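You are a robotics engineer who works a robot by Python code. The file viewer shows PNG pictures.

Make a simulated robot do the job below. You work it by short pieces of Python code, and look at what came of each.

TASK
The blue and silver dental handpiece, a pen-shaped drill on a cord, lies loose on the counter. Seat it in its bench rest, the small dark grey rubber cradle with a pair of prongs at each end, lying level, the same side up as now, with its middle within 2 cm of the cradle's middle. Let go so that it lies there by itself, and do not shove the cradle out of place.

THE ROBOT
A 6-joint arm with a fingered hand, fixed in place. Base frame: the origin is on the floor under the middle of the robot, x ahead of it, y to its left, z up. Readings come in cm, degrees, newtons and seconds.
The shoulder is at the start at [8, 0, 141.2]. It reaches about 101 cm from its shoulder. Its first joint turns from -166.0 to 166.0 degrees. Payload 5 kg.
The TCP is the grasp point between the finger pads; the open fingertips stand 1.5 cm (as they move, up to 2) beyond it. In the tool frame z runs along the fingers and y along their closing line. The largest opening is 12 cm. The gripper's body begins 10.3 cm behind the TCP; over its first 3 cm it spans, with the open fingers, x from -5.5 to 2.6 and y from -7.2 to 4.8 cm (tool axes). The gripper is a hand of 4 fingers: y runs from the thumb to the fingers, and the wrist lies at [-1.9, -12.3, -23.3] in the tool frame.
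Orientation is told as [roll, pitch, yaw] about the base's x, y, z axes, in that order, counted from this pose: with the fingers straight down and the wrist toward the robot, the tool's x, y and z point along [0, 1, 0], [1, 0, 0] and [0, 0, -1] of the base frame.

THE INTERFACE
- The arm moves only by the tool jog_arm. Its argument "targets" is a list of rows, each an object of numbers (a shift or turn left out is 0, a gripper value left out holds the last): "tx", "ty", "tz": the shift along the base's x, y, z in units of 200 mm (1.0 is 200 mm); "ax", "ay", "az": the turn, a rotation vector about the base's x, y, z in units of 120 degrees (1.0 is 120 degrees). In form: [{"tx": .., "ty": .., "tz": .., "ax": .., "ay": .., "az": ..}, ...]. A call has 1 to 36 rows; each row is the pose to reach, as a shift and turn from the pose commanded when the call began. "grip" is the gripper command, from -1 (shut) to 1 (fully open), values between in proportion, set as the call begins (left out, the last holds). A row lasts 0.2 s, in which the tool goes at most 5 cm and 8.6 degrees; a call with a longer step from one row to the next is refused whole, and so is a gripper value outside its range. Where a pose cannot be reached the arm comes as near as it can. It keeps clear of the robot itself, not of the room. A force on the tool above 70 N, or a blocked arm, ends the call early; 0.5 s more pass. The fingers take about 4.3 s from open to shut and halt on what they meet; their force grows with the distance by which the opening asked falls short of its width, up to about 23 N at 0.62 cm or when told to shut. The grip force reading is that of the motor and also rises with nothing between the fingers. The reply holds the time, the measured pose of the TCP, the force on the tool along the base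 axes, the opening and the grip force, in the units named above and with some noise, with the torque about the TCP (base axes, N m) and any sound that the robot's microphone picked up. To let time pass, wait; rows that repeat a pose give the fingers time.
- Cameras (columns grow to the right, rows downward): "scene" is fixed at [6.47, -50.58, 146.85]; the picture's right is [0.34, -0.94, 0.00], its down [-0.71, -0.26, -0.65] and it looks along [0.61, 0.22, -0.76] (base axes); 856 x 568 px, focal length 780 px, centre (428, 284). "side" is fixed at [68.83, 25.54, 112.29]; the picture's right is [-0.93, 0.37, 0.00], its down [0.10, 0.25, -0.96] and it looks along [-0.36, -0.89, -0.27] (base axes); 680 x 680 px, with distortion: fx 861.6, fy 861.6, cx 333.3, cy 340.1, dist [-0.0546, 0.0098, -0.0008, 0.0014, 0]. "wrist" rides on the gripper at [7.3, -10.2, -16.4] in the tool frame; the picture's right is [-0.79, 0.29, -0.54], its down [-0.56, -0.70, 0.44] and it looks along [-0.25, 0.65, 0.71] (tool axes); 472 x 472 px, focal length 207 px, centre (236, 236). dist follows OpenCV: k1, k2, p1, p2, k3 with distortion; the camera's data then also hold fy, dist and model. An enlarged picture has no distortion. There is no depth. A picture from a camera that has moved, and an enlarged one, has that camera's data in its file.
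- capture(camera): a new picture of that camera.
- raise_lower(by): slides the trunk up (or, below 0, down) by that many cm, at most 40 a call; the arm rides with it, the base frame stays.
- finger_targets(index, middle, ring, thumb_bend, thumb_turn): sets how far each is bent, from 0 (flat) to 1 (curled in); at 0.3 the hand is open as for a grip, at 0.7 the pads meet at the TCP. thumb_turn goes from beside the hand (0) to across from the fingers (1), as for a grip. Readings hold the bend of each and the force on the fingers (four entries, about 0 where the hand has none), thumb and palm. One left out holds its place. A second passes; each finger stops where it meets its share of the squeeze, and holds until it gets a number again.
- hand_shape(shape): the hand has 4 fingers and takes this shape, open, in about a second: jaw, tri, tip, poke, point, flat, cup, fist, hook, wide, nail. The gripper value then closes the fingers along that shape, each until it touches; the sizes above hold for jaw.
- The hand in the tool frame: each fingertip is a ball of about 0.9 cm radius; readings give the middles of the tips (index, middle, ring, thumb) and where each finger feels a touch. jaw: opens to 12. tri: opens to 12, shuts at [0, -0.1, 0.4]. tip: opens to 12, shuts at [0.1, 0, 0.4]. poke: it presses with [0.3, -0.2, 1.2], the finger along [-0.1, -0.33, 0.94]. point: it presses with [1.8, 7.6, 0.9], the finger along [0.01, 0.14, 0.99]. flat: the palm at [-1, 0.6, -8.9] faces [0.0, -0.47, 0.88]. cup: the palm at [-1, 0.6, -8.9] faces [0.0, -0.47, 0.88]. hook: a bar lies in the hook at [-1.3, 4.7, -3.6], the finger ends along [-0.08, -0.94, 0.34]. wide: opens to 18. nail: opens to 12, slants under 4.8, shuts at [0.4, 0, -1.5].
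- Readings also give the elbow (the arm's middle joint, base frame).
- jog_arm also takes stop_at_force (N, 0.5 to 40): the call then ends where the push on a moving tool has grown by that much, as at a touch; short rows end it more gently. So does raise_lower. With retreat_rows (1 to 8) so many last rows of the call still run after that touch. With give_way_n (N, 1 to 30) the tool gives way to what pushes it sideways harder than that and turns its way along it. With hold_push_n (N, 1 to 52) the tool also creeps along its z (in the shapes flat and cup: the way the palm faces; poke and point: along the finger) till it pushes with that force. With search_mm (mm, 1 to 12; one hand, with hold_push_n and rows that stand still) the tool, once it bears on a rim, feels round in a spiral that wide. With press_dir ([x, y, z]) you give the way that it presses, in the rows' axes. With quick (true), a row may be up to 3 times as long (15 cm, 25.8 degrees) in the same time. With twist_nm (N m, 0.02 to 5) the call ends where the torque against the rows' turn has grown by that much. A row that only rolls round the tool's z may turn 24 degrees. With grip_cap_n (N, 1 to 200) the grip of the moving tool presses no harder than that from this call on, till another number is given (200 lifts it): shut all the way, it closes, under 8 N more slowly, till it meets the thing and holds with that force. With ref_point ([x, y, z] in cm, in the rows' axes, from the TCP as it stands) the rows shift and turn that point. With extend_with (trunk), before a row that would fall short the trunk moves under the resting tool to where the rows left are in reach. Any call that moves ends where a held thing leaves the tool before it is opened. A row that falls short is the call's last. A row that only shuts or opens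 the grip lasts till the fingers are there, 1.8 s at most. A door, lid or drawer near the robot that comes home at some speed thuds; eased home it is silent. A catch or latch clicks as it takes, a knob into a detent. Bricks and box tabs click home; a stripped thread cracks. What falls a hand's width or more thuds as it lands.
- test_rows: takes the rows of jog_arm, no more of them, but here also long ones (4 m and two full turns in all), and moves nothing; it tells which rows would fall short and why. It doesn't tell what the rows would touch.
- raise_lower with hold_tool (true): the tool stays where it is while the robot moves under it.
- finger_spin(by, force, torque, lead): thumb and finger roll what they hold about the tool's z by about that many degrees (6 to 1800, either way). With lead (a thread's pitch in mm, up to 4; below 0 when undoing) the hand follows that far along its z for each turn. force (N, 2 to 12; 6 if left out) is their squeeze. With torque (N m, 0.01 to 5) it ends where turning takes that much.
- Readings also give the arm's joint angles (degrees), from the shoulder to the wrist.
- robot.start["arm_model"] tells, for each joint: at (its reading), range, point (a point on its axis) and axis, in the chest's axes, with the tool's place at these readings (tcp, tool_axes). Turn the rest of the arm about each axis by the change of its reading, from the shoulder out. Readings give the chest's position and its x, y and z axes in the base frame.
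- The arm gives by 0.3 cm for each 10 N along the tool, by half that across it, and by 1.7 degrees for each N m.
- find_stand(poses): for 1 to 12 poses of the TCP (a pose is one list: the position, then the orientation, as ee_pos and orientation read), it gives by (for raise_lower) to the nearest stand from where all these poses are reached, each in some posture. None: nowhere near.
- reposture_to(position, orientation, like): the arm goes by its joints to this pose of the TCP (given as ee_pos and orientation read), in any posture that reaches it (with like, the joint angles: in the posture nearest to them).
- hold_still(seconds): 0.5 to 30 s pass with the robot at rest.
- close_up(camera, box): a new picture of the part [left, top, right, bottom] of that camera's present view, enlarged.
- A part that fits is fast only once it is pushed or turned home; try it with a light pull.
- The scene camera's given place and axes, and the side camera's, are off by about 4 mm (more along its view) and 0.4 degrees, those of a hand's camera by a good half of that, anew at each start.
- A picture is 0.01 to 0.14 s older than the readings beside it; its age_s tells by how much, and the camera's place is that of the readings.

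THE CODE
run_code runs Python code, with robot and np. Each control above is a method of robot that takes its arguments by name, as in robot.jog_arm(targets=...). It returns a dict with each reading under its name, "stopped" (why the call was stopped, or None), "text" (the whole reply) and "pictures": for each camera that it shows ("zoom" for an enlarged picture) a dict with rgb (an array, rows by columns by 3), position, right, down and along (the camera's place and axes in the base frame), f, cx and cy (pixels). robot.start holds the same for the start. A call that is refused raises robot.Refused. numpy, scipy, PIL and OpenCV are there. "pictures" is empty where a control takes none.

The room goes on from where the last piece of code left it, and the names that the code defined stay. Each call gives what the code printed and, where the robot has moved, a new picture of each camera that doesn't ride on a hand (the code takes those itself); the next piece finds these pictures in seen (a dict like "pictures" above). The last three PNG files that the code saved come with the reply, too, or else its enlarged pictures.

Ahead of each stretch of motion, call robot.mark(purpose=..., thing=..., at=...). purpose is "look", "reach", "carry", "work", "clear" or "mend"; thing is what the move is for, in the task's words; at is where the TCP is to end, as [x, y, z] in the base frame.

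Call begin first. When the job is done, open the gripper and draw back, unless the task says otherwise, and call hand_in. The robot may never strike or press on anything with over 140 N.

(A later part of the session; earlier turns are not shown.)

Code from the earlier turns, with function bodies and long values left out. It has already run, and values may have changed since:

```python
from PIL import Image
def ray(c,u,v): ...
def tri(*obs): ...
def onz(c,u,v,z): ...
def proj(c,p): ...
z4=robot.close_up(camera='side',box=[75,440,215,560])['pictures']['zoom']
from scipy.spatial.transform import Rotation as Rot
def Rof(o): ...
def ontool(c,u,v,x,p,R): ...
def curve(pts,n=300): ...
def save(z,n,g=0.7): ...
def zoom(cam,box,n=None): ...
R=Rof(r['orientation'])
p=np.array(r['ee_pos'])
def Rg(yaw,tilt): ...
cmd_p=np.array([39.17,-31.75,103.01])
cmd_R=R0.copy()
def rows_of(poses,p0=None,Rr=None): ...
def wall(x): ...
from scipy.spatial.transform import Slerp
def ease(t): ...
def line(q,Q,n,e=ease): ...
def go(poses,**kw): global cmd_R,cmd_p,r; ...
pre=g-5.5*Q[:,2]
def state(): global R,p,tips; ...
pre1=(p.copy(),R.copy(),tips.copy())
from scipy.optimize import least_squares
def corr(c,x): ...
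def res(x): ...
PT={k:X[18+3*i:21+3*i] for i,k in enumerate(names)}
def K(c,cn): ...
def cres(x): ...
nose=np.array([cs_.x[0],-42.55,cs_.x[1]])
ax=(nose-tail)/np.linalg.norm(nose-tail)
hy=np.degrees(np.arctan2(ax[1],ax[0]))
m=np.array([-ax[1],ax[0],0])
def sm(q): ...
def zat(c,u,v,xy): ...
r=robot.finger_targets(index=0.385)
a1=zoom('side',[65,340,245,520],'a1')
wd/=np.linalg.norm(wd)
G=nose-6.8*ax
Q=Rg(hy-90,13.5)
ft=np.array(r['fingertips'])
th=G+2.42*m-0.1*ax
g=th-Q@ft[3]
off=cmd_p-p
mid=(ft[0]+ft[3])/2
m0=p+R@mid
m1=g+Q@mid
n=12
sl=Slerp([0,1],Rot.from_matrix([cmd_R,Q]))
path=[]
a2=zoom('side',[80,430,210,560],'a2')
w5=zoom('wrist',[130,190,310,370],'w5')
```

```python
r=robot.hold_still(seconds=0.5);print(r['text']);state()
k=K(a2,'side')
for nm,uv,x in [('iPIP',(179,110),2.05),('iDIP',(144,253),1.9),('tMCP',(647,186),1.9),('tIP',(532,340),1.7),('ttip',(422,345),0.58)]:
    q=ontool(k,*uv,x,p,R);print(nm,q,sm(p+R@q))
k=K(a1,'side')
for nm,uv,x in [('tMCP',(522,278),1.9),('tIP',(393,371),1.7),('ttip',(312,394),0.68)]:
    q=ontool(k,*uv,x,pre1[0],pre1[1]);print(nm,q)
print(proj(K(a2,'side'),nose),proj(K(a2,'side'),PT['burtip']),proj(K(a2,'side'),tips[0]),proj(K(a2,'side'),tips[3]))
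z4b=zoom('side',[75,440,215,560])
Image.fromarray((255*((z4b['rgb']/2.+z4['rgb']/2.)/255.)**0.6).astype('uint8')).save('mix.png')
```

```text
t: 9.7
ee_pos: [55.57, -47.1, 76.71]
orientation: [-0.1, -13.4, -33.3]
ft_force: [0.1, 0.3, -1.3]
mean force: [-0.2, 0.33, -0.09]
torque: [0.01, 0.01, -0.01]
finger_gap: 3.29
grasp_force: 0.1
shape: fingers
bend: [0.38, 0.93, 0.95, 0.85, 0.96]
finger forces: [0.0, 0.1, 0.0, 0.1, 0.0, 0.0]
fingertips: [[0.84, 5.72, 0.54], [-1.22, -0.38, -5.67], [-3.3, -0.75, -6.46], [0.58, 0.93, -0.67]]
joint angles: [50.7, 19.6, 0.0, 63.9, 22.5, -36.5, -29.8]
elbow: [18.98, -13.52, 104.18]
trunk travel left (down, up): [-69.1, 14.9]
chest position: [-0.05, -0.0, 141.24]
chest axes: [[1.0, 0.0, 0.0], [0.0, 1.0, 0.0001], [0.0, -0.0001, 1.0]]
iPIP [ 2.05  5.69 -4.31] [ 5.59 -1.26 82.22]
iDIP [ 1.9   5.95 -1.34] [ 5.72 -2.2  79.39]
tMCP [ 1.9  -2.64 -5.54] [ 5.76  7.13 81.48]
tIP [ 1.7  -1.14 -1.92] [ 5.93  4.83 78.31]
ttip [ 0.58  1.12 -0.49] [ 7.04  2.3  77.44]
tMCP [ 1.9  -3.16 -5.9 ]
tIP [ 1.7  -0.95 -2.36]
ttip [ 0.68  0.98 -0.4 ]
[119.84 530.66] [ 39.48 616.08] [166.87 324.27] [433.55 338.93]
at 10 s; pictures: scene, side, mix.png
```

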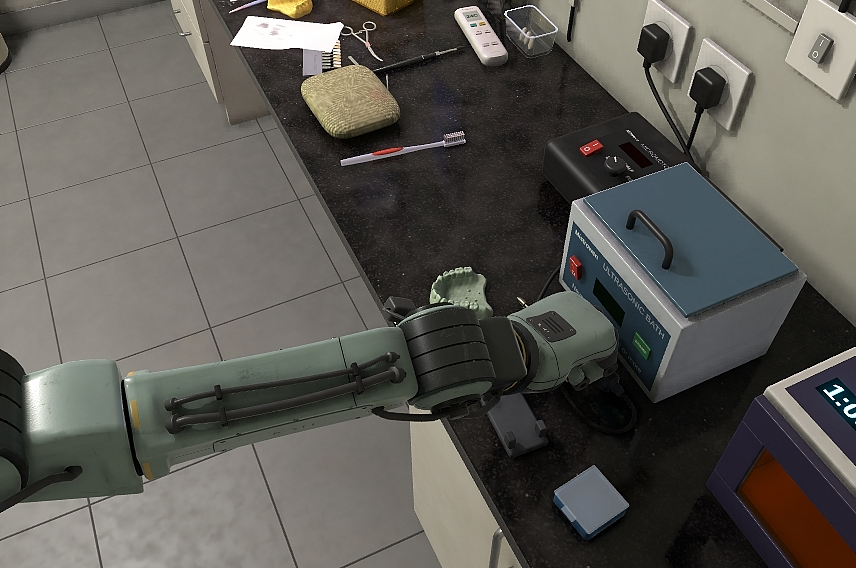

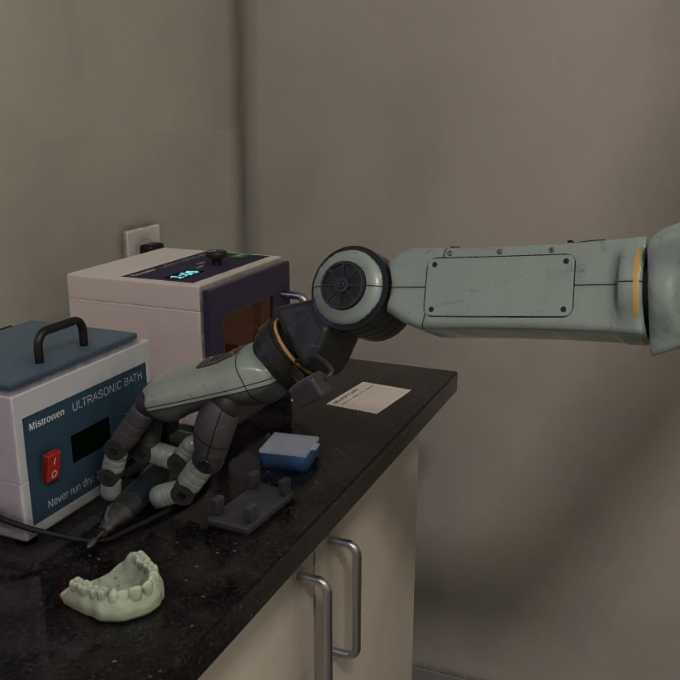

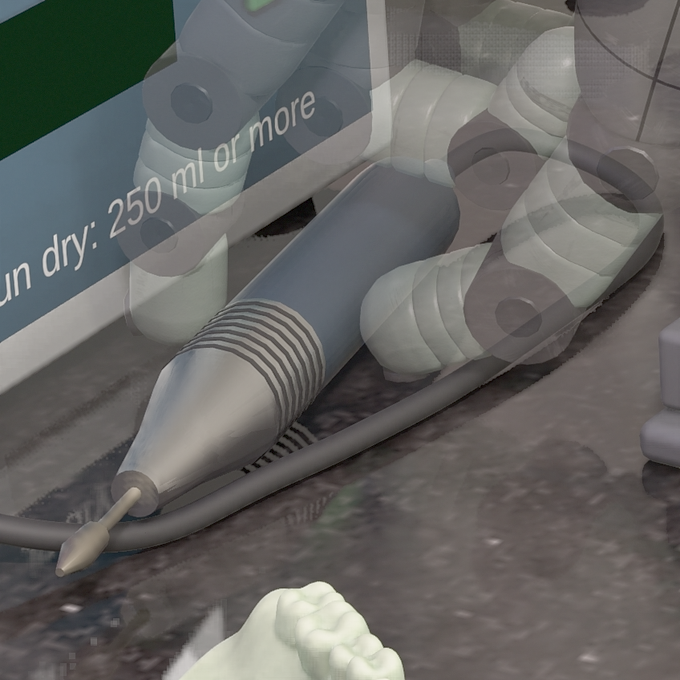

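```python
r=robot.jog_arm(targets=[{'tx':0}],grip_cap_n=10)
r=robot.finger_targets(index=0.46,thumb_bend=0.83)
print(r['text']);state()
print('index',sm(tips[0]),'thumb',sm(tips[3]),np.linalg.norm(tips[0]-tips[3]))
a2=zoom('side',[80,430,210,560],'a2')
w5=zoom('wrist',[130,190,310,370],'w5')
print(proj(K(a2,'side'),nose),proj(K(a2,'side'),PT['burtip']),proj(K(a2,'side'),tips[0]),proj(K(a2,'side'),tips[3]))
```

```text
t: 11.3
ee_pos: [55.55, -47.22, 76.67]
orientation: [-0.2, -13.3, -33.3]
ft_force: [-0.5, 0.2, -1.2]
mean force: [-0.11, 0.16, -0.07]
torque: [-0.02, 0.06, -0.01]
finger_gap: 2.56
grasp_force: 3.2
shape: fingers
bend: [0.4, 0.93, 0.95, 0.88, 0.95]
finger forces: [3.0, 0.0, 0.1, 0.1, 2.5, 0.0]
fingertips: [[0.96, 5.46, 0.61], [-1.22, -0.38, -5.67], [-3.3, -0.75, -6.46], [0.73, 1.56, -0.86]]
touch: [[0.85, 4.67, -0.02], -, -, [0.79, 2.4, -0.69]]
joint angles: [50.7, 19.7, 0.0, 63.8, 22.4, -36.5, -29.7]
elbow: [18.98, -13.52, 104.18]
trunk travel left (down, up): [-69.1, 14.9]
chest position: [-0.02, -0.02, 141.24]
chest axes: [[1.0, 0.0, -0.0002], [0.0, 1.0, 0.0003], [0.0002, -0.0003, 1.0]]
index [ 6.76 -2.22 77.33] thumb [ 7.    1.91 77.86] 4.174182554704572
[119.84 530.66] [ 39.48 616.08] [177.09 334.6 ] [398.68 321.95]
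at 11 s; pictures: scene, side, a2.png, w5.png
```

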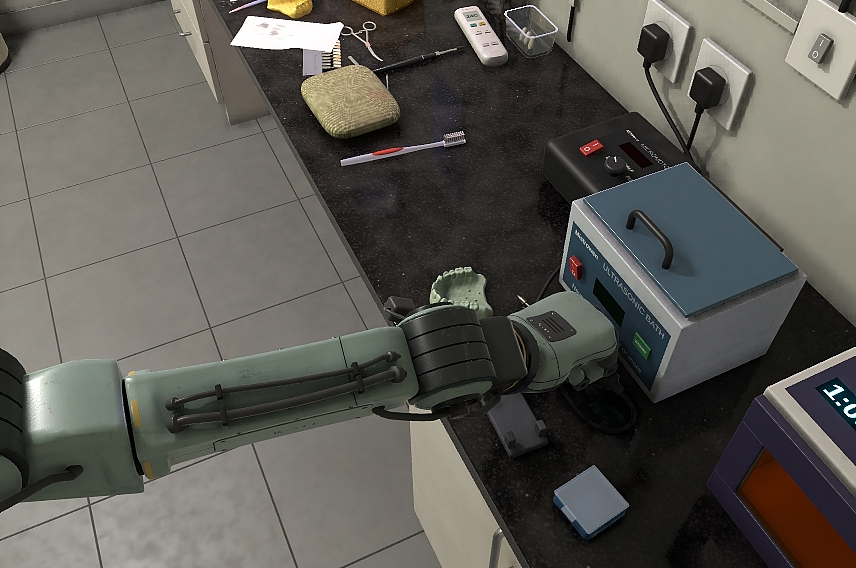

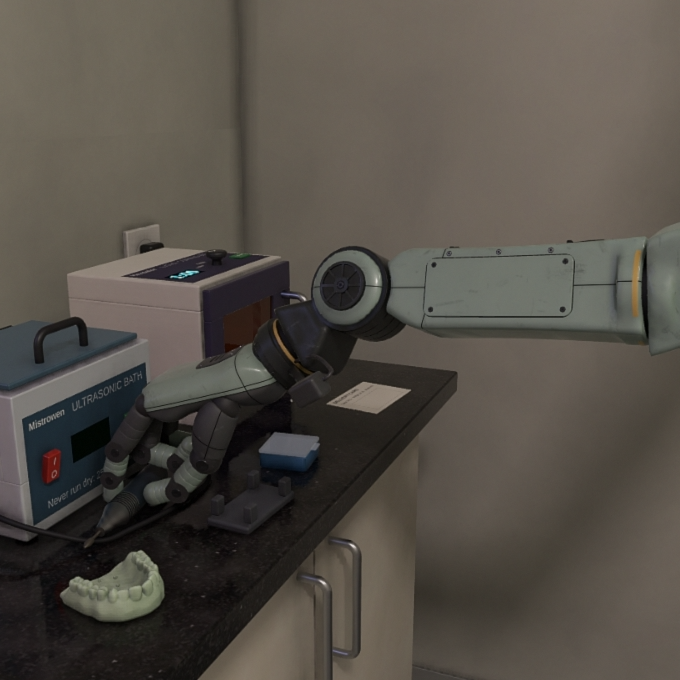

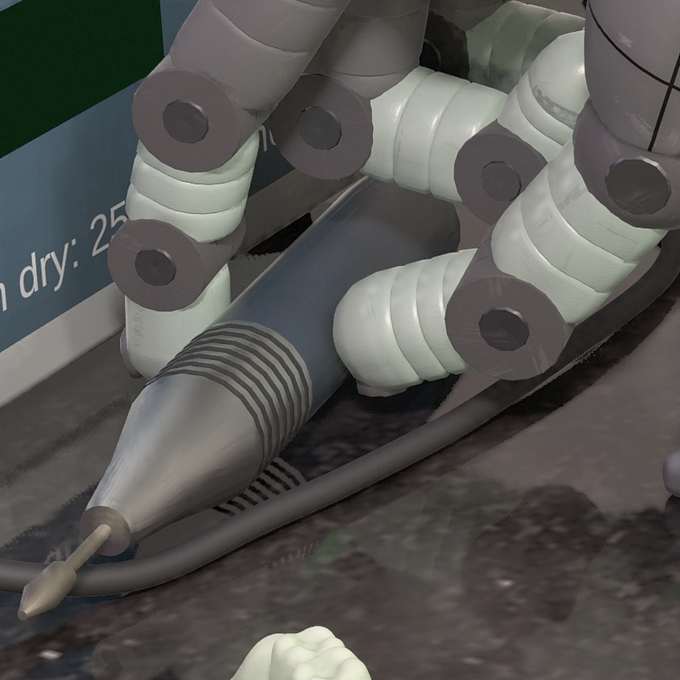

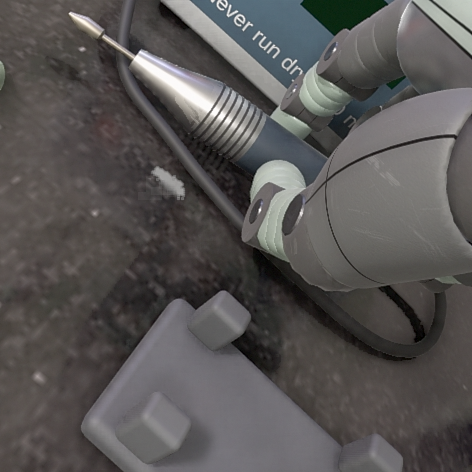

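```python
r=robot.jog_arm(targets=[{'tx':0}],grip_cap_n=21)
print(r['finger forces'],r['fingertips'],r.get('touch'))
if r['finger forces'][0]<5:
    r=robot.finger_targets(index=0.5)
print(r['text']);state()
print('index',sm(tips[0]),'thumb',sm(tips[3]),np.linalg.norm(tips[0]-tips[3]))
a2=zoom('side',[80,430,210,560],'a2')
w5=zoom('wrist',[130,190,310,370],'w5')
print(proj(K(a2,'side'),nose),proj(K(a2,'side'),PT['burtip']),proj(K(a2,'side'),tips[0]),proj(K(a2,'side'),tips[3]))
```

```text
[1.7, 0.0, 0.0, 0.0, 1.6, 0.0] [[0.87, 5.02, 0.71], [-1.22, -0.38, -5.67], [-3.3, -0.75, -6.46], [1.27, 1.13, -0.69]] [[0.9, 4.32, -0.1], None, None, [1.33, 2.01, -0.48]]
t: 13.5
ee_pos: [55.59, -47.17, 76.61]
orientation: [-0.1, -13.5, -33.3]
ft_force: [1.4, -0.9, 1.2]
mean force: [0.09, 0.18, 0.23]
torque: [0.01, -0.01, -0.01]
finger_gap: 2.72
grasp_force: 0.0
shape: fingers
bend: [0.47, 0.93, 0.95, 0.82, 0.93]
finger forces: [0.9, 0.0, 0.1, 0.1, 0.2, 0.0]
fingertips: [[0.83, 4.14, 0.65], [-1.22, -0.38, -5.67], [-3.3, -0.75, -6.46], [2.13, 0.43, -0.48]]
touch: [[1.06, 3.48, 0.35], -, -, -]
joint angles: [50.7, 19.6, 0.0, 63.9, 22.6, -36.5, -29.8]
elbow: [18.98, -13.52, 104.18]
trunk travel left (down, up): [-69.1, 14.9]
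chest position: [-0.04, -0.0, 141.24]
chest axes: [[1.0, 0.0, -0.0001], [0.0, 1.0, 0.0002], [0.0001, -0.0002, 1.0]]
index [ 6.83 -0.95 76.94] thumb [ 5.54  2.92 77.17] 4.090354507863589
[119.84 530.66] [ 39.48 616.08] [246.7  359.16] [422.32 399.7 ]
at 14 s; pictures: scene, side, a2.png, w5.png
```

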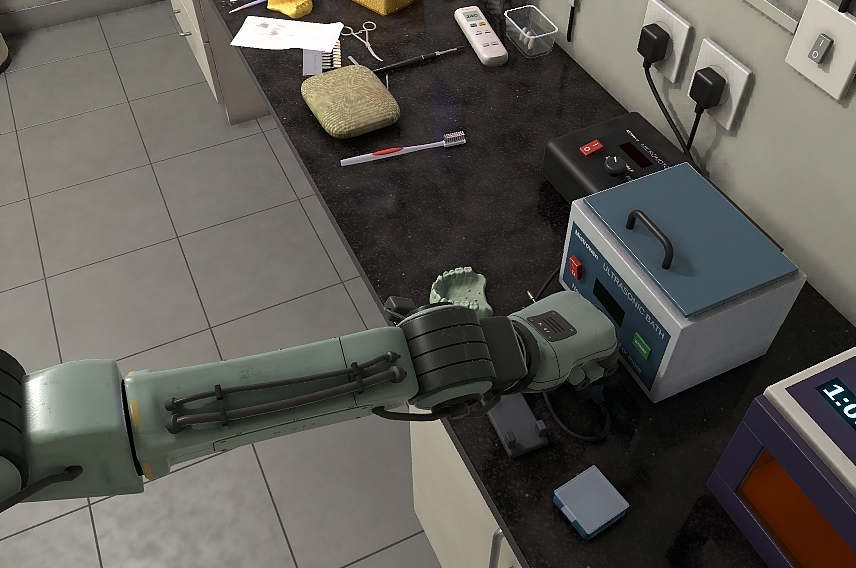

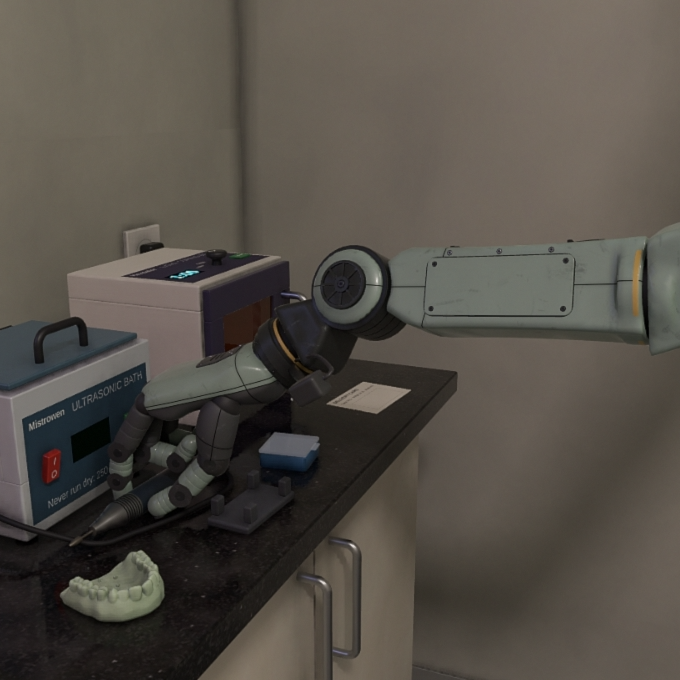

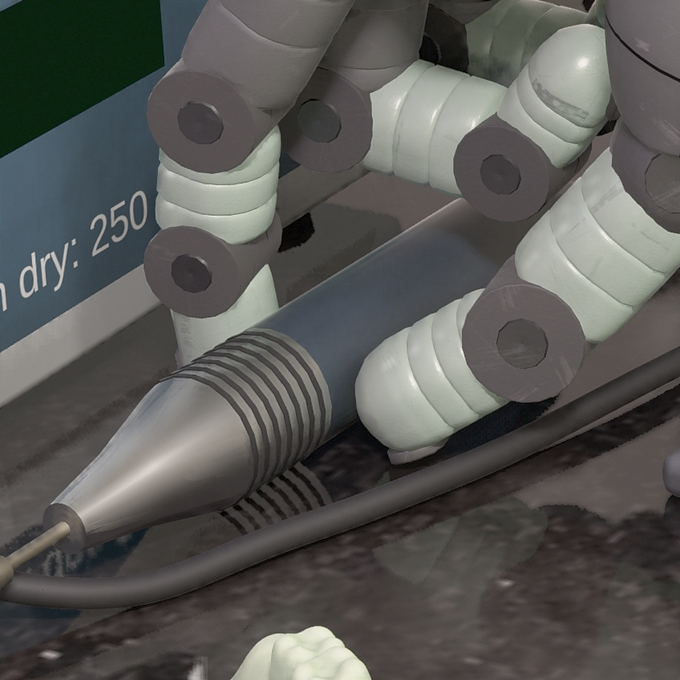

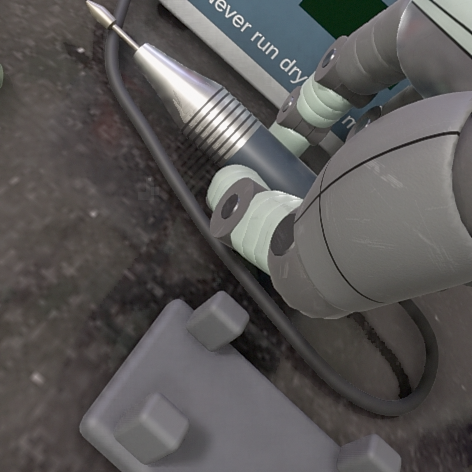

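```python
import cv2
b1=zoom('side',[60,450,173,563])
def enh(im,box,s=3):
    c=im[box[1]:box[3],box[0]:box[2]].astype(np.float32)
    c=cv2.GaussianBlur(c,(0,0),0.8)
    lo=cv2.GaussianBlur(c,(0,0),9)
    o=np.clip(128+(c-lo)/(lo+15)*600+(lo-80)*0.4,0,255).astype('uint8')
    return cv2.resize(o,None,fx=s,fy=s,interpolation=cv2.INTER_CUBIC)
Image.fromarray(enh(z4['rgb'],(40,140,480,590),2)).save('e0.png')
Image.fromarray(enh(b1['rgb'],(40,100,680,600),1.6)).save('e1.png')
b2=zoom('wrist',[155,185,265,295],'b2')
```

```text
at 14 s; pictures: e0.png, e1.png, b2.png
```

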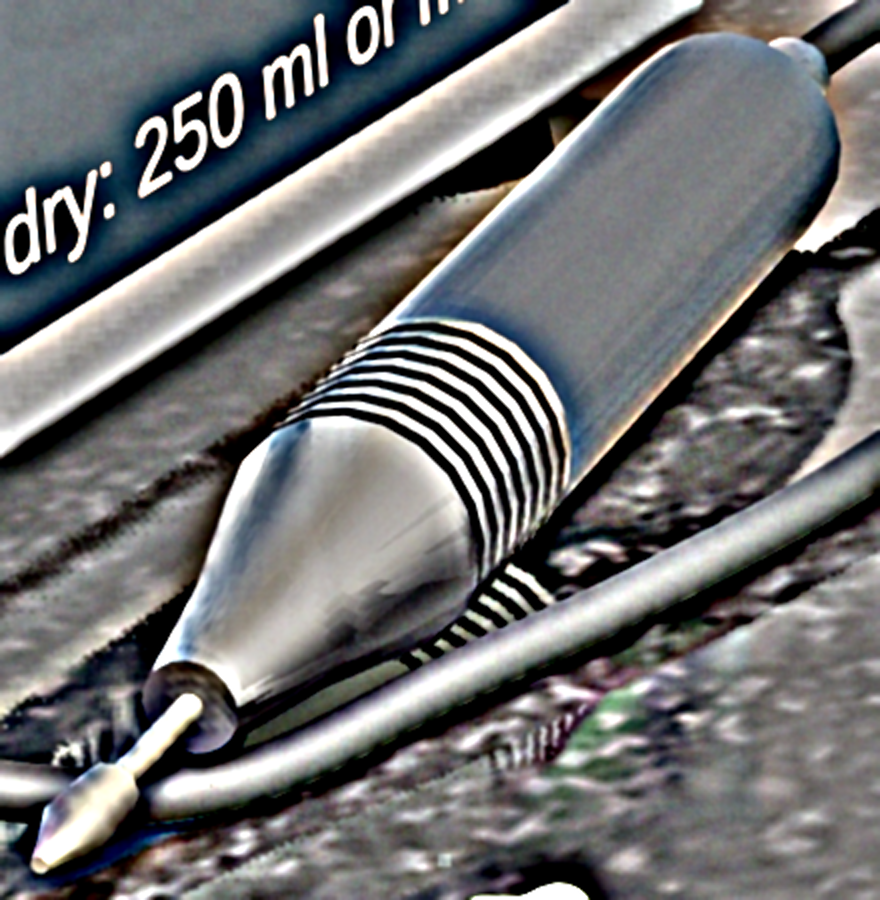

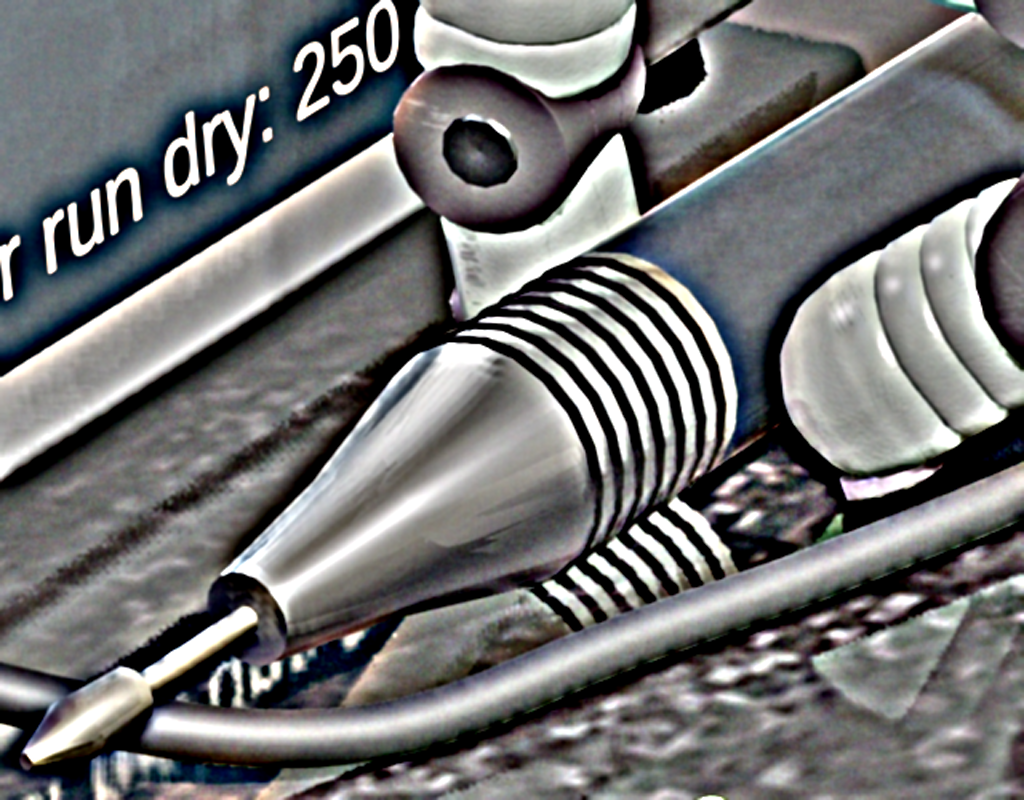

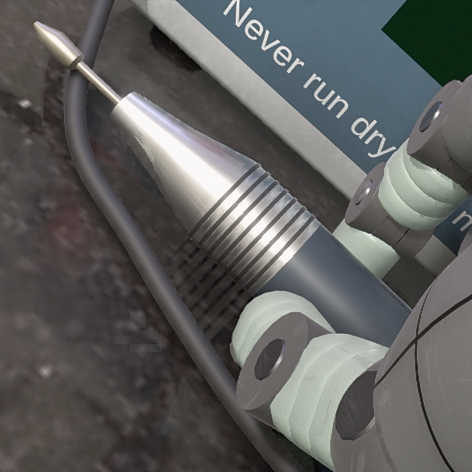

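```python
save(b1,'b1')
b3=zoom('scene',[500,275,642,445],'b3')
bt=tri((K(b1,'side'),40+27/1.6,100+762/1.6),(K(b2,'wrist'),36,24));print(bt)
ns=tri((K(b1,'side'),40+248/1.6,100+616/1.6),(K(b2,'wrist'),121,103));print(ns)
d=bt[0]-ns[0];print(np.degrees(np.arctan2(d[1],d[0])))
from scipy.ndimage import map_coordinates,gaussian_filter
def unwrap(c,img,n0,a,rr,ss,phis):
    mm=np.cross([0,0,1],a);mm/=np.linalg.norm(mm);up=np.cross(a,mm)
    S,PH=np.meshgrid(ss,np.radians(phis),indexing='ij')
    P3=n0-S[...,None]*a+rr*(np.cos(PH)[...,None]*up+np.sin(PH)[...,None]*mm)
    uv=proj(c,P3.reshape(-1,3))
    return map_coordinates(img.astype(float).mean(2),[uv[:,1],uv[:,0]],order=3).reshape(S.shape)
ss=np.arange(2.8,5.8,0.004);phis=np.arange(-70,130,0.2)
U0=unwrap(K(z4,'side'),z4['rgb'],nose,ax,1.15,ss,phis)
Image.fromarray((255*np.clip(U0/U0.max(),0,1)**0.6).astype('uint8')).save('u0.png')
```

```text
(array([ 65.39, -41.07,  77.22]), [0.01510727670720633, 0.015107276707217282])
(array([ 63.33, -42.9 ,  77.29]), [0.021672869704963217, 0.021672869704948486])
41.574235805002644
at 14 s; pictures: b1.png, b3.png, u0.png
```

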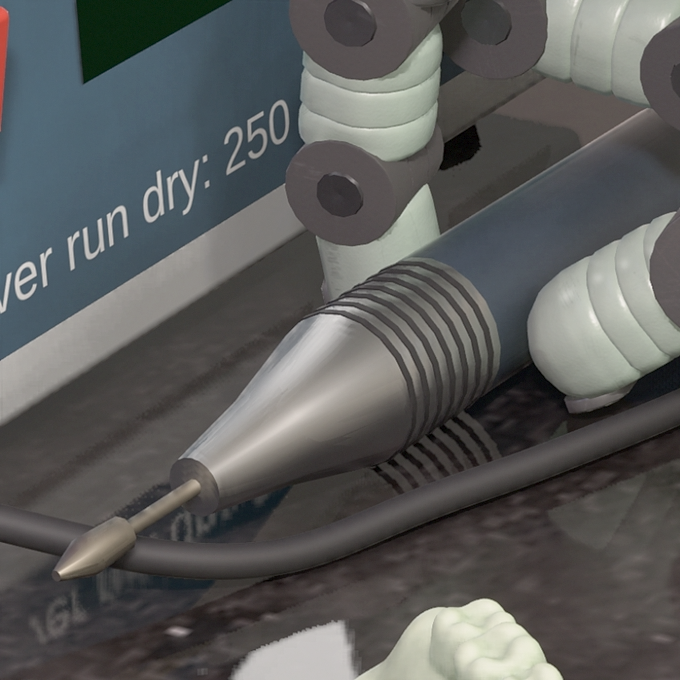

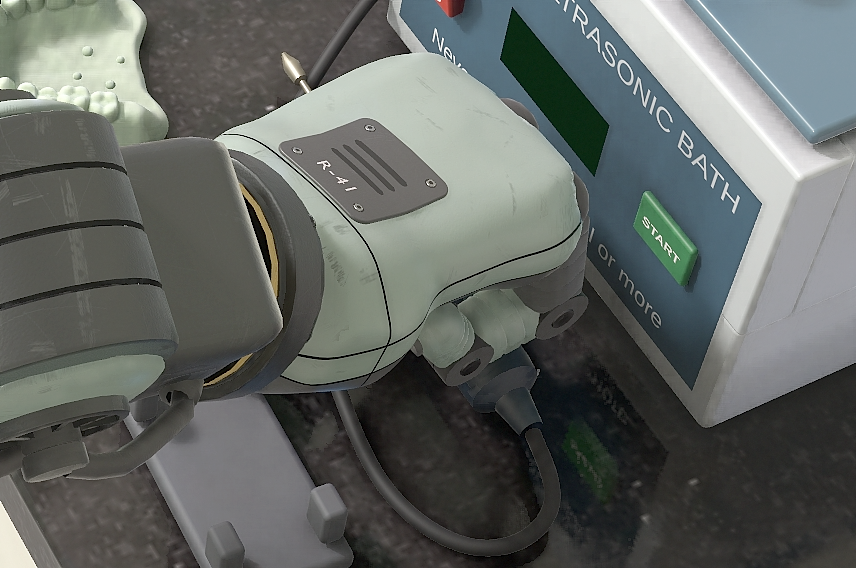

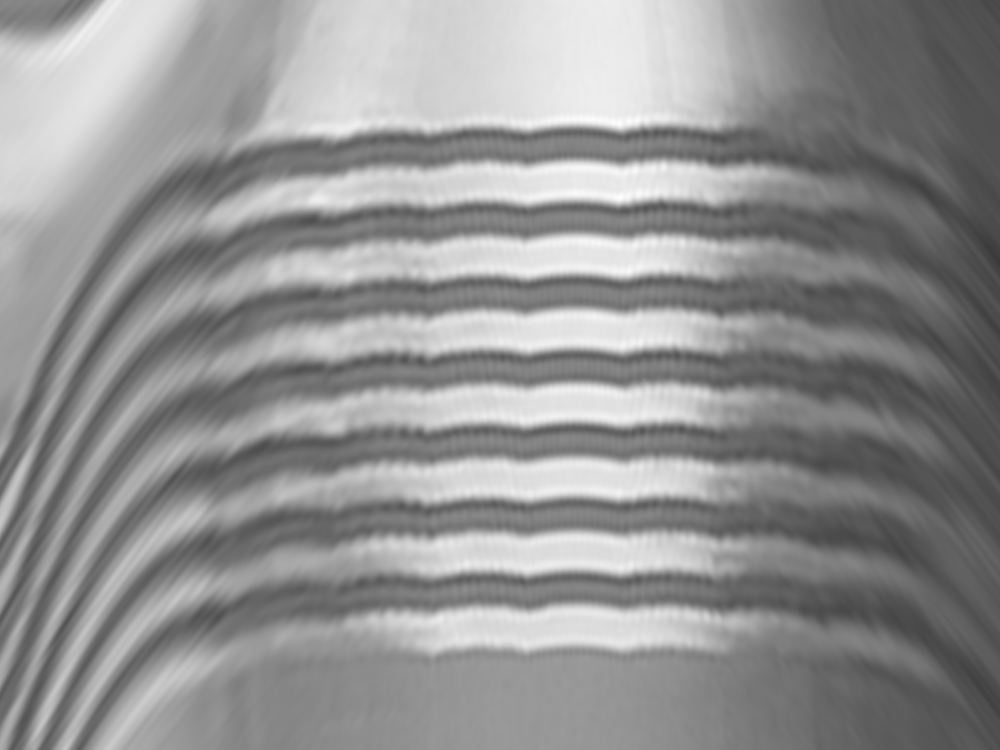

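```python
nose0,ax0,m0_=nose.copy(),ax.copy(),m.copy()
tl1=onz(K(b3,'scene'),531,427,77.36);print(tl1,np.linalg.norm(tl1-ns[0]))
nose=np.array([63.33,-42.9,77.26]);ax=(nose-tl1)/np.linalg.norm(nose-tl1);hy=np.degrees(np.arctan2(ax[1],ax[0]));m=np.array([-ax[1],ax[0],0]);print(hy)
print('walls',[round(wall(nose-s_*ax),2) for s_ in (0,4,7,10,12)],'tips',sm(tips[0]),sm(tips[3]))
U0=unwrap(K(z4,'side'),z4['rgb'],nose0,ax0,1.21,ss,phis)
U1=unwrap(K(b1,'side'),b1['rgb'],nose,ax,1.21,ss,phis)
im=np.vstack([U0[::2]/U0.max(),U1[::2]/U1.max()])
im=cv2.cvtColor((255*np.clip(im,0,1)**0.6).astype('uint8'),cv2.COLOR_GRAY2RGB)
for a_ in range(-54,130,18):
    x=int((a_+70)/0.2)
    for y in (0,365,735): cv2.line(im,(x,y),(x,y+15),(255,0,0),1)
    cv2.putText(im,str(a_),(x+2,385),0,0.4,(255,255,0))
Image.fromarray(im).save('u0.png')
def crop(z,c,h,s): 
    return cv2.resize((255*(z['rgb'][c[1]-h:c[1]+h,c[0]-h:c[0]+h]/255.)**0.5).astype('uint8'),(s,s),interpolation=cv2.INTER_CUBIC)
Image.fromarray(np.hstack([crop(z4,(108,522),62,600),crop(b1,(137,520),92,600)])).save('c0.png')
```

```text
[ 53.13 -52.25  77.36] 13.826900166851457
42.501313305320075
walls [np.float64(4.38), np.float64(4.56), np.float64(4.69), np.float64(4.82), np.float64(4.91)] tips [ 6.76 -1.77 76.94] [ 6.45  2.31 77.17]
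at 14 s; pictures: u0.png, c0.png
```

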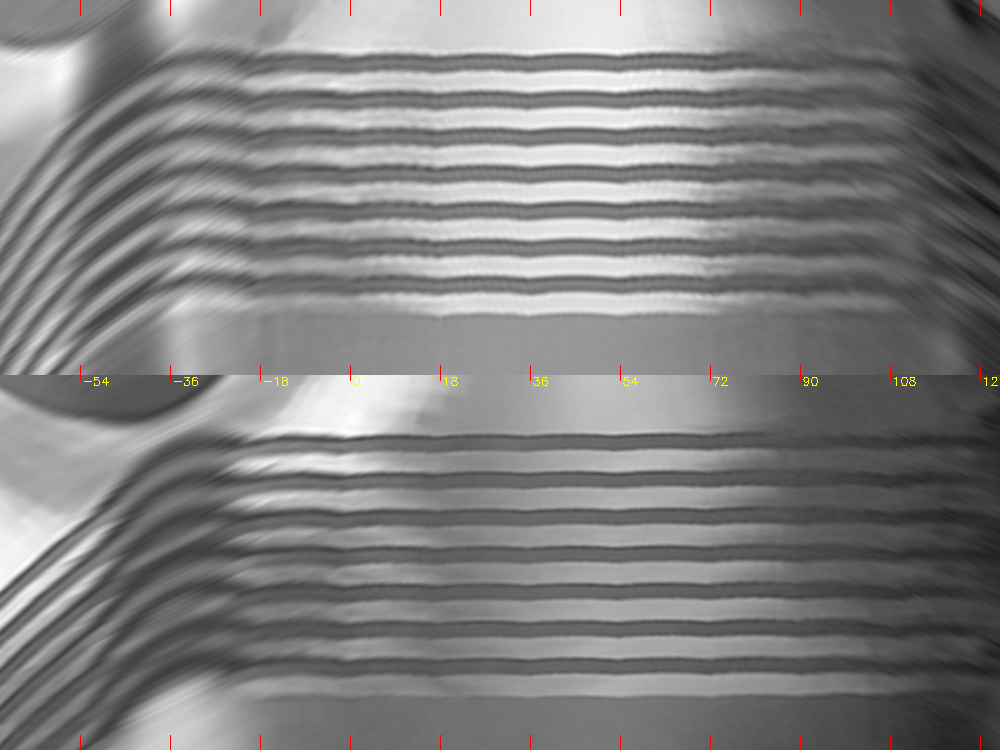

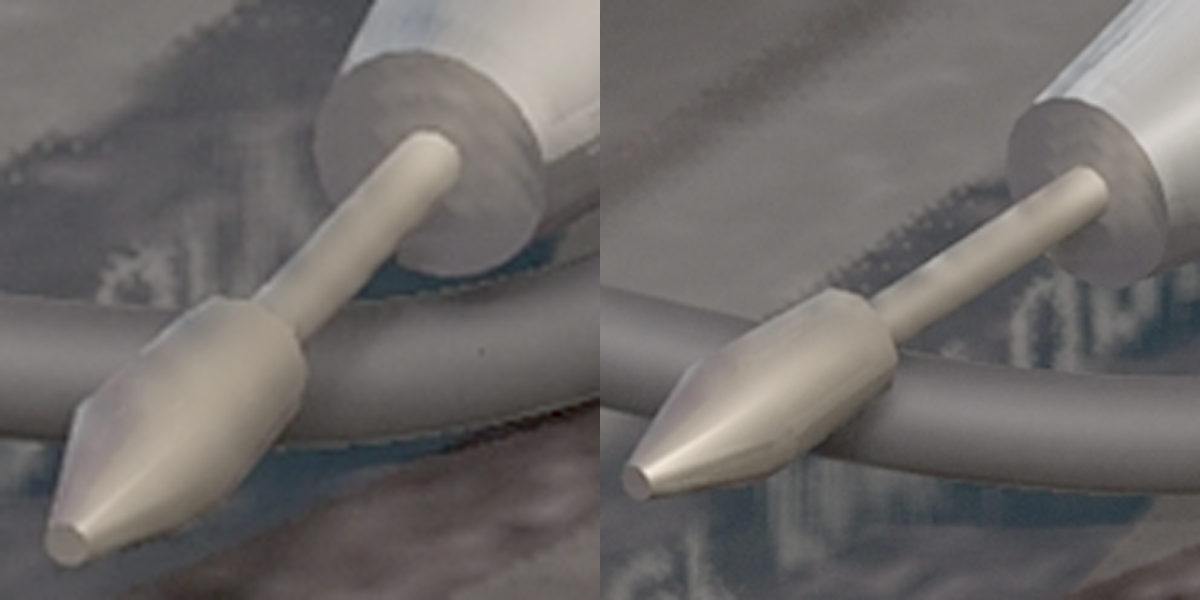

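```python
def fitaxis(sil,pts,n0,t0,r0=1.14):
    a0=(n0-t0)/np.linalg.norm(n0-t0);mm=np.cross([0,0,1],a0);mm/=np.linalg.norm(mm);up=np.cross(a0,mm)
    def f(x):
        a=n0+x[0]*mm+x[1]*up+x[4]*a0;b=t0+x[2]*mm+x[3]*up;d=(a-b)/np.linalg.norm(b-a);o=[]
        for c,uv in sil:
            o1,d1=ray(c,*uv);n=np.cross(d,d1);o.append(abs((o1-a)@n)/np.linalg.norm(n)-r0)
        for c,uv,s_ in pts:
            q=a-s_*d;o.extend((proj(c,q)-uv)*((q-c['position'])@c['along'])/c['f'])
        return np.array(o)
    s_=least_squares(f,np.zeros(5));x=s_.x
    a=n0+x[0]*mm+x[1]*up+x[4]*a0;b=t0+x[2]*mm+x[3]*up;d=(a-b)/np.linalg.norm(b-a)
    print('fit res',s_.fun,'nose',a,'yaw',np.degrees(np.arctan2(d[1],d[0])),'pitch',np.degrees(np.arcsin(d[2])))
    return a,d
kb1,kb2,kb3=K(b1,'side'),K(b2,'wrist'),K(b3,'scene')
nose,ax=fitaxis([(kb1,(445,233)),(kb1,(650,108)),(kb1,(515,373)),(kb2,(322,227)),(kb2,(408,305)),(kb2,(265,288))],[(kb1,(56.5,576),-2.75),(kb1,(194,485),0),(kb2,(36,24),-2.75),(kb3,(531,427),13.8),(kb3,(284,54),-2.75)],nose,tl1)
hy=np.degrees(np.arctan2(ax[1],ax[0]));m=np.array([-ax[1],ax[0],0])
print('tips',sm(tips[0]),sm(tips[3]),proj(kb2,tips[3]),proj(kb1,tips[3]),proj(kb1,tips[0]))
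def unwrapcone(c,img,n0,a):
    mm=np.cross([0,0,1],a);mm/=np.linalg.norm(mm);up=np.cross(a,mm)
    S,PH=np.meshgrid(np.arange(0,3.3,0.008),np.radians(phis),indexing='ij')
    rr=np.interp(S,[0,2.7,3.3],[0.42,1.13,1.15])[...,None]
    P3=n0-S[...,None]*a+rr*(np.cos(PH)[...,None]*up+np.sin(PH)[...,None]*mm)
    uv=proj(c,P3.reshape(-1,3))
    U=map_coordinates(img.astype(float).mean(2),[uv[:,1],uv[:,0]],order=3).reshape(S.shape)
    U=gaussian_filter(U,2);lo=gaussian_filter(U,(40,4))
    return np.clip(128+(U-lo)/(lo+5)*900,0,255).astype('uint8')
Image.fromarray(np.vstack([unwrapcone(K(z4,'side'),z4['rgb'],nose0,ax0),unwrapcone(kb1,b1['rgb'],nose,ax)])).save('u1.png')
k=K(a2,'side')
for nm,uv,x in [('iPIP',(199,123),2.05),('iDIP',(190,273),1.9),('tMCP',(672,183),2.5),('tIP',(522,346),2.8)]:
    q=ontool(k,*uv,x,p,R);print(nm,q,sm(p+R@q))
```

```text
fit res [ 0.02 -0.03  0.08 -0.05 -0.01 -0.21  0.01 -0.01 -0.01  0.02  0.05  0.01
  0.01 -0.02 -0.01 -0.05] nose [ 63.35 -42.97  77.25] yaw 42.272291810418885 pitch -0.609655346350208
tips [ 6.72 -1.73 76.94] [ 6.43  2.34 77.17] [274.93 338.97] [604.36 339.28] [403.19 292.84]
iPIP [ 2.05  5.29 -4.26] [ 5.59 -1.4  81.99]
iDIP [ 1.9   5.05 -1.32] [ 5.6  -1.88 79.07]
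tMCP [ 2.5  -3.21 -6.15] [ 7.32  7.15 81.83]
tIP [ 2.8  -1.31 -2.49] [ 6.33  4.6  78.73]
at 14 s; pictures: u1.png
```

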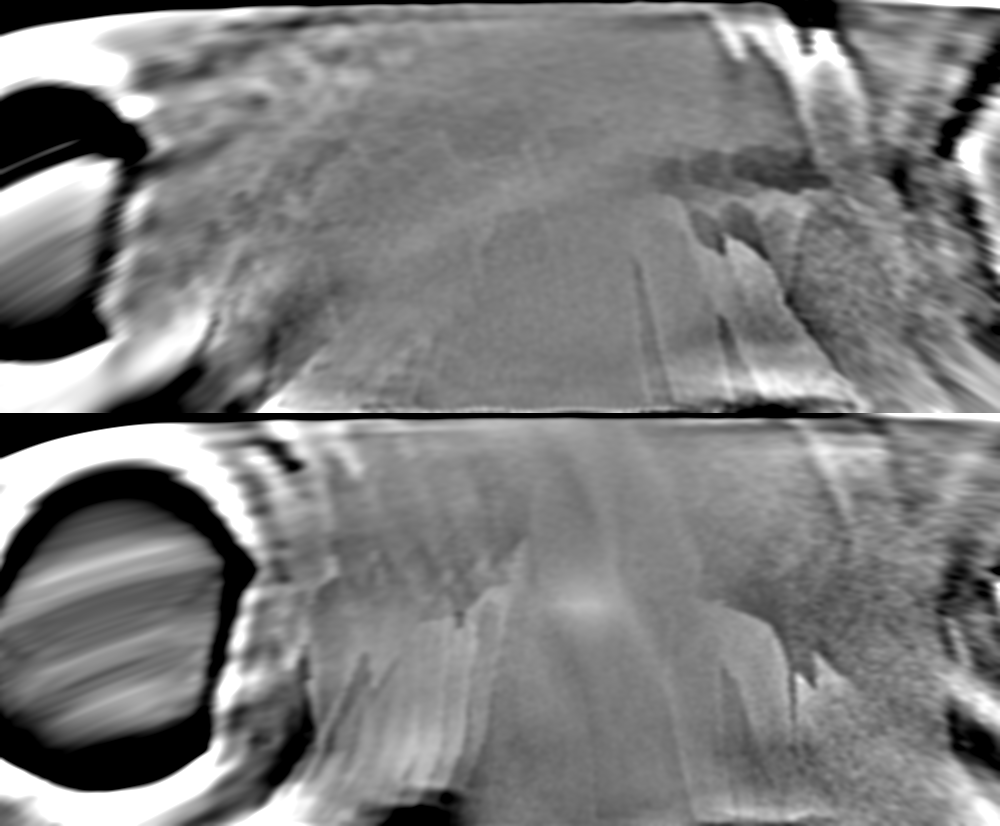

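```python
G=nose-6.8*ax+0.12*m
Q=Rg(hy-90,10)
g=G-Q@np.array([0,-0.07,0.47]);g[2]=77.3+2.1*np.sin(np.radians(10))+0.42
print(G,g,wall(g),wall(p))
robot.mark(purpose='mend',thing='dental handpiece',at=[float(v) for v in g])
r=robot.finger_targets(index=0.44);print(r['text']);state();print(sm(tips[0]),sm(tips[3]))
assert max(r['finger forces'])<0.6
go(line(cmd_p+[0,0,3.7],cmd_R,4));state();print(sm(tips[0]),sm(tips[3]))
pre=g+1.6*m;pre[2]=80.6
go(line(pre,Rg(hy-90,12),6),grip=-0.47);state();print(sm(tips[0]),sm(tips[3]))
a2=zoom('side',[60,400,220,560],'a2')
w5=zoom('wrist',[130,190,310,370],'w5')
```

```text
[ 58.24 -47.45  77.32] [ 58.23 -47.44  78.08] 4.7803944575539346 6.838789616951643
t: 14.5
ee_pos: [55.63, -47.03, 76.35]
orientation: [-0.1, -13.3, -33.4]
ft_force: [-0.4, -0.5, 0.6]
mean force: [0.16, 0.02, 0.06]
torque: [0.05, 0.04, 0.01]
finger_gap: 2.48
grasp_force: 5.1
shape: fingers
bend: [0.39, 0.93, 0.95, 0.94, 0.93]
finger forces: [4.8, 0.1, 0.1, 0.0, 5.2, 0.1]
fingertips: [[0.92, 5.6, 0.49], [-1.22, -0.38, -5.67], [-3.3, -0.75, -6.46], [1.42, 1.83, -1.03]]
touch: [[0.98, 4.97, 0.18], -, -, [1.06, 2.46, -0.33]]
joint angles: [50.7, 19.7, 0.0, 63.8, 22.4, -36.5, -29.7]
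elbow: [18.98, -13.52, 104.18]
trunk travel left (down, up): [-69.1, 14.9]
chest position: [-0.03, -0.01, 141.24]
chest axes: [[1.0, 0.0, -0.0001], [0.0, 1.0, 0.0002], [0.0001, -0.0002, 1.0]]
[ 6.18 -2.98 77.16] [ 6.69  1.04 77.77]
Traceback (most recent call last):
  File "code25", line 7, in <module>
    assert max(r['finger forces'])<0.6
           ^^^^^^^^^^^^^^^^^^^^^^^^^^^
AssertionError
at 15 s; pictures: scene, side
```

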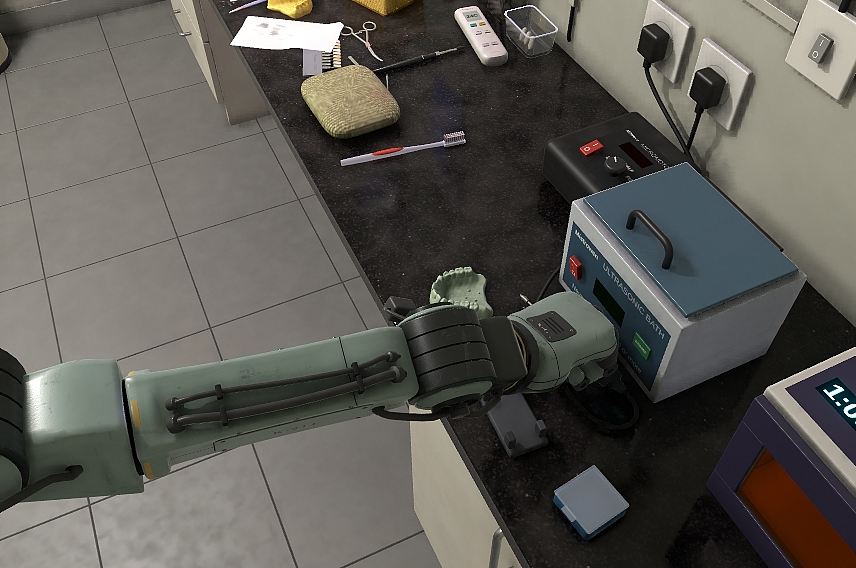

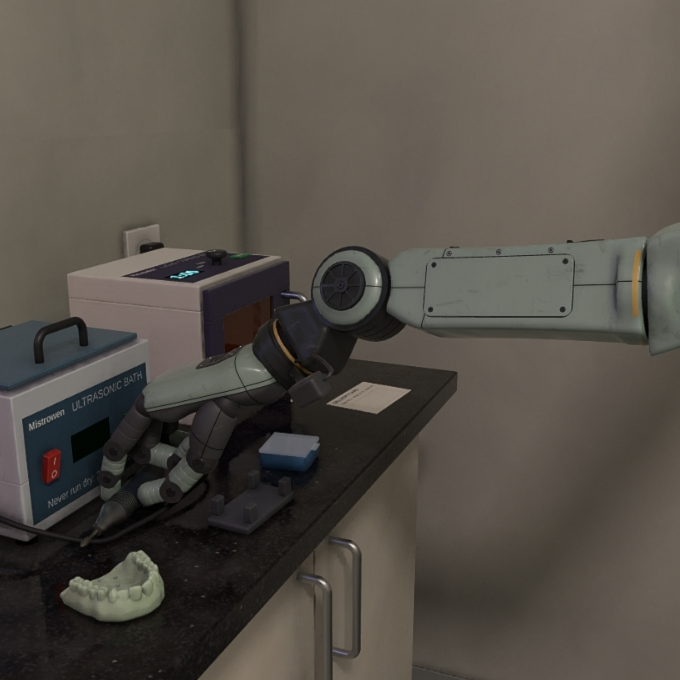

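```python
b0=zoom('side',[80,430,210,560],'b0')
r=robot.hold_still(seconds=1.0);print(r['text']);state();print(sm(tips[0]),sm(tips[3]))
a2=zoom('side',[80,430,210,560],'a2')
w5=zoom('wrist',[130,190,310,370],'w5')
print(proj(K(a2,'side'),tips[0]),proj(K(a2,'side'),tips[3]))
```

```text
t: 15.5
ee_pos: [55.63, -47.03, 76.36]
orientation: [-0.1, -13.3, -33.4]
ft_force: [0.3, 0.2, 0.2]
mean force: [0.3, 0.21, -0.08]
torque: [0.01, 0.04, -0.04]
finger_gap: 2.48
grasp_force: 4.8
shape: fingers
bend: [0.39, 0.93, 0.95, 0.94, 0.93]
finger forces: [4.7, 0.1, 0.0, 0.0, 5.0, 0.0]
fingertips: [[0.92, 5.6, 0.49], [-1.22, -0.38, -5.67], [-3.3, -0.75, -6.46], [1.3, 1.87, -1.09]]
touch: [[0.99, 4.91, 0.18], -, -, [1.04, 2.55, -0.31]]
joint angles: [50.7, 19.6, 0.0, 63.8, 22.5, -36.5, -29.7]
elbow: [18.98, -13.52, 104.18]
trunk travel left (down, up): [-69.1, 14.9]
chest position: [-0.03, -0.01, 141.24]
chest axes: [[1.0, 0.0, -0.0002], [0.0, 1.0, 0.0002], [0.0002, -0.0002, 1.0]]
[ 6.18 -2.98 77.17] [ 6.8   0.99 77.85]
[170.09 346.19] [369.92 340.53]
at 16 s; pictures: scene, side, b0.png, a2.png, w5.png
```

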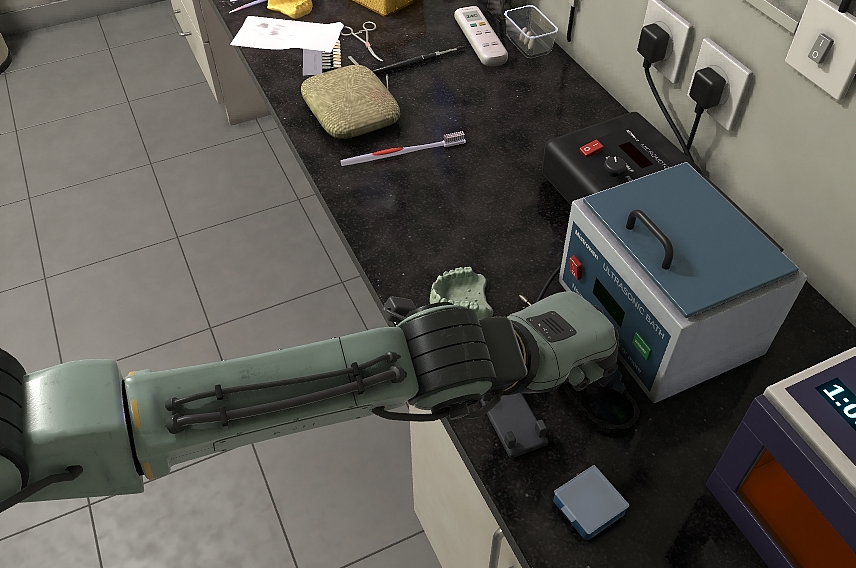

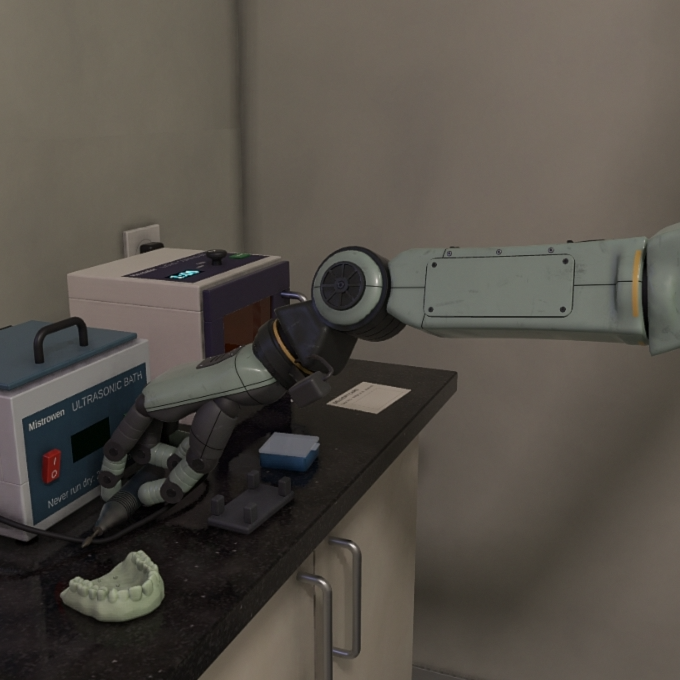

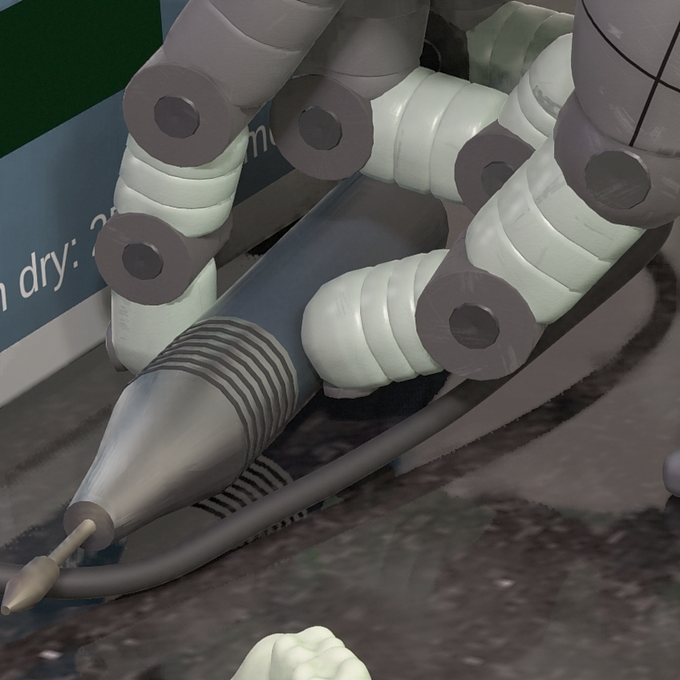

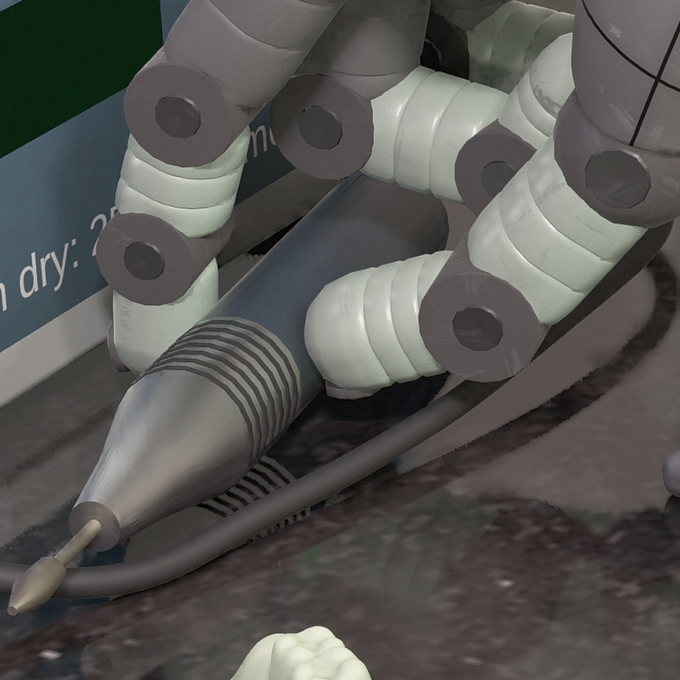

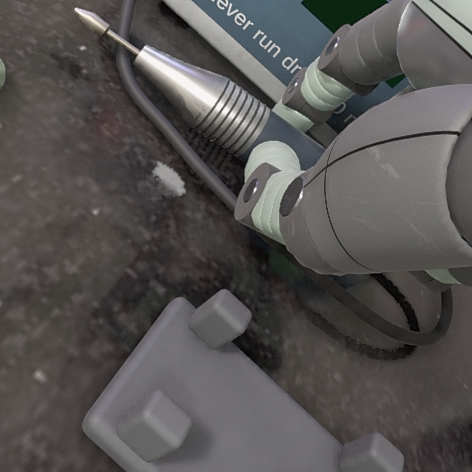

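```python
b1=zoom('side',[70,445,183,558],'b1')
b2=zoom('wrist',[150,185,260,295],'b2')
b3=zoom('scene',[500,275,642,445],'b3')
print(b2['position'],p)
```

```text
[ 48.16 -33.41  90.1 ] [ 55.63 -47.03  76.36]
at 16 s; pictures: b1.png, b2.png, b3.png
```

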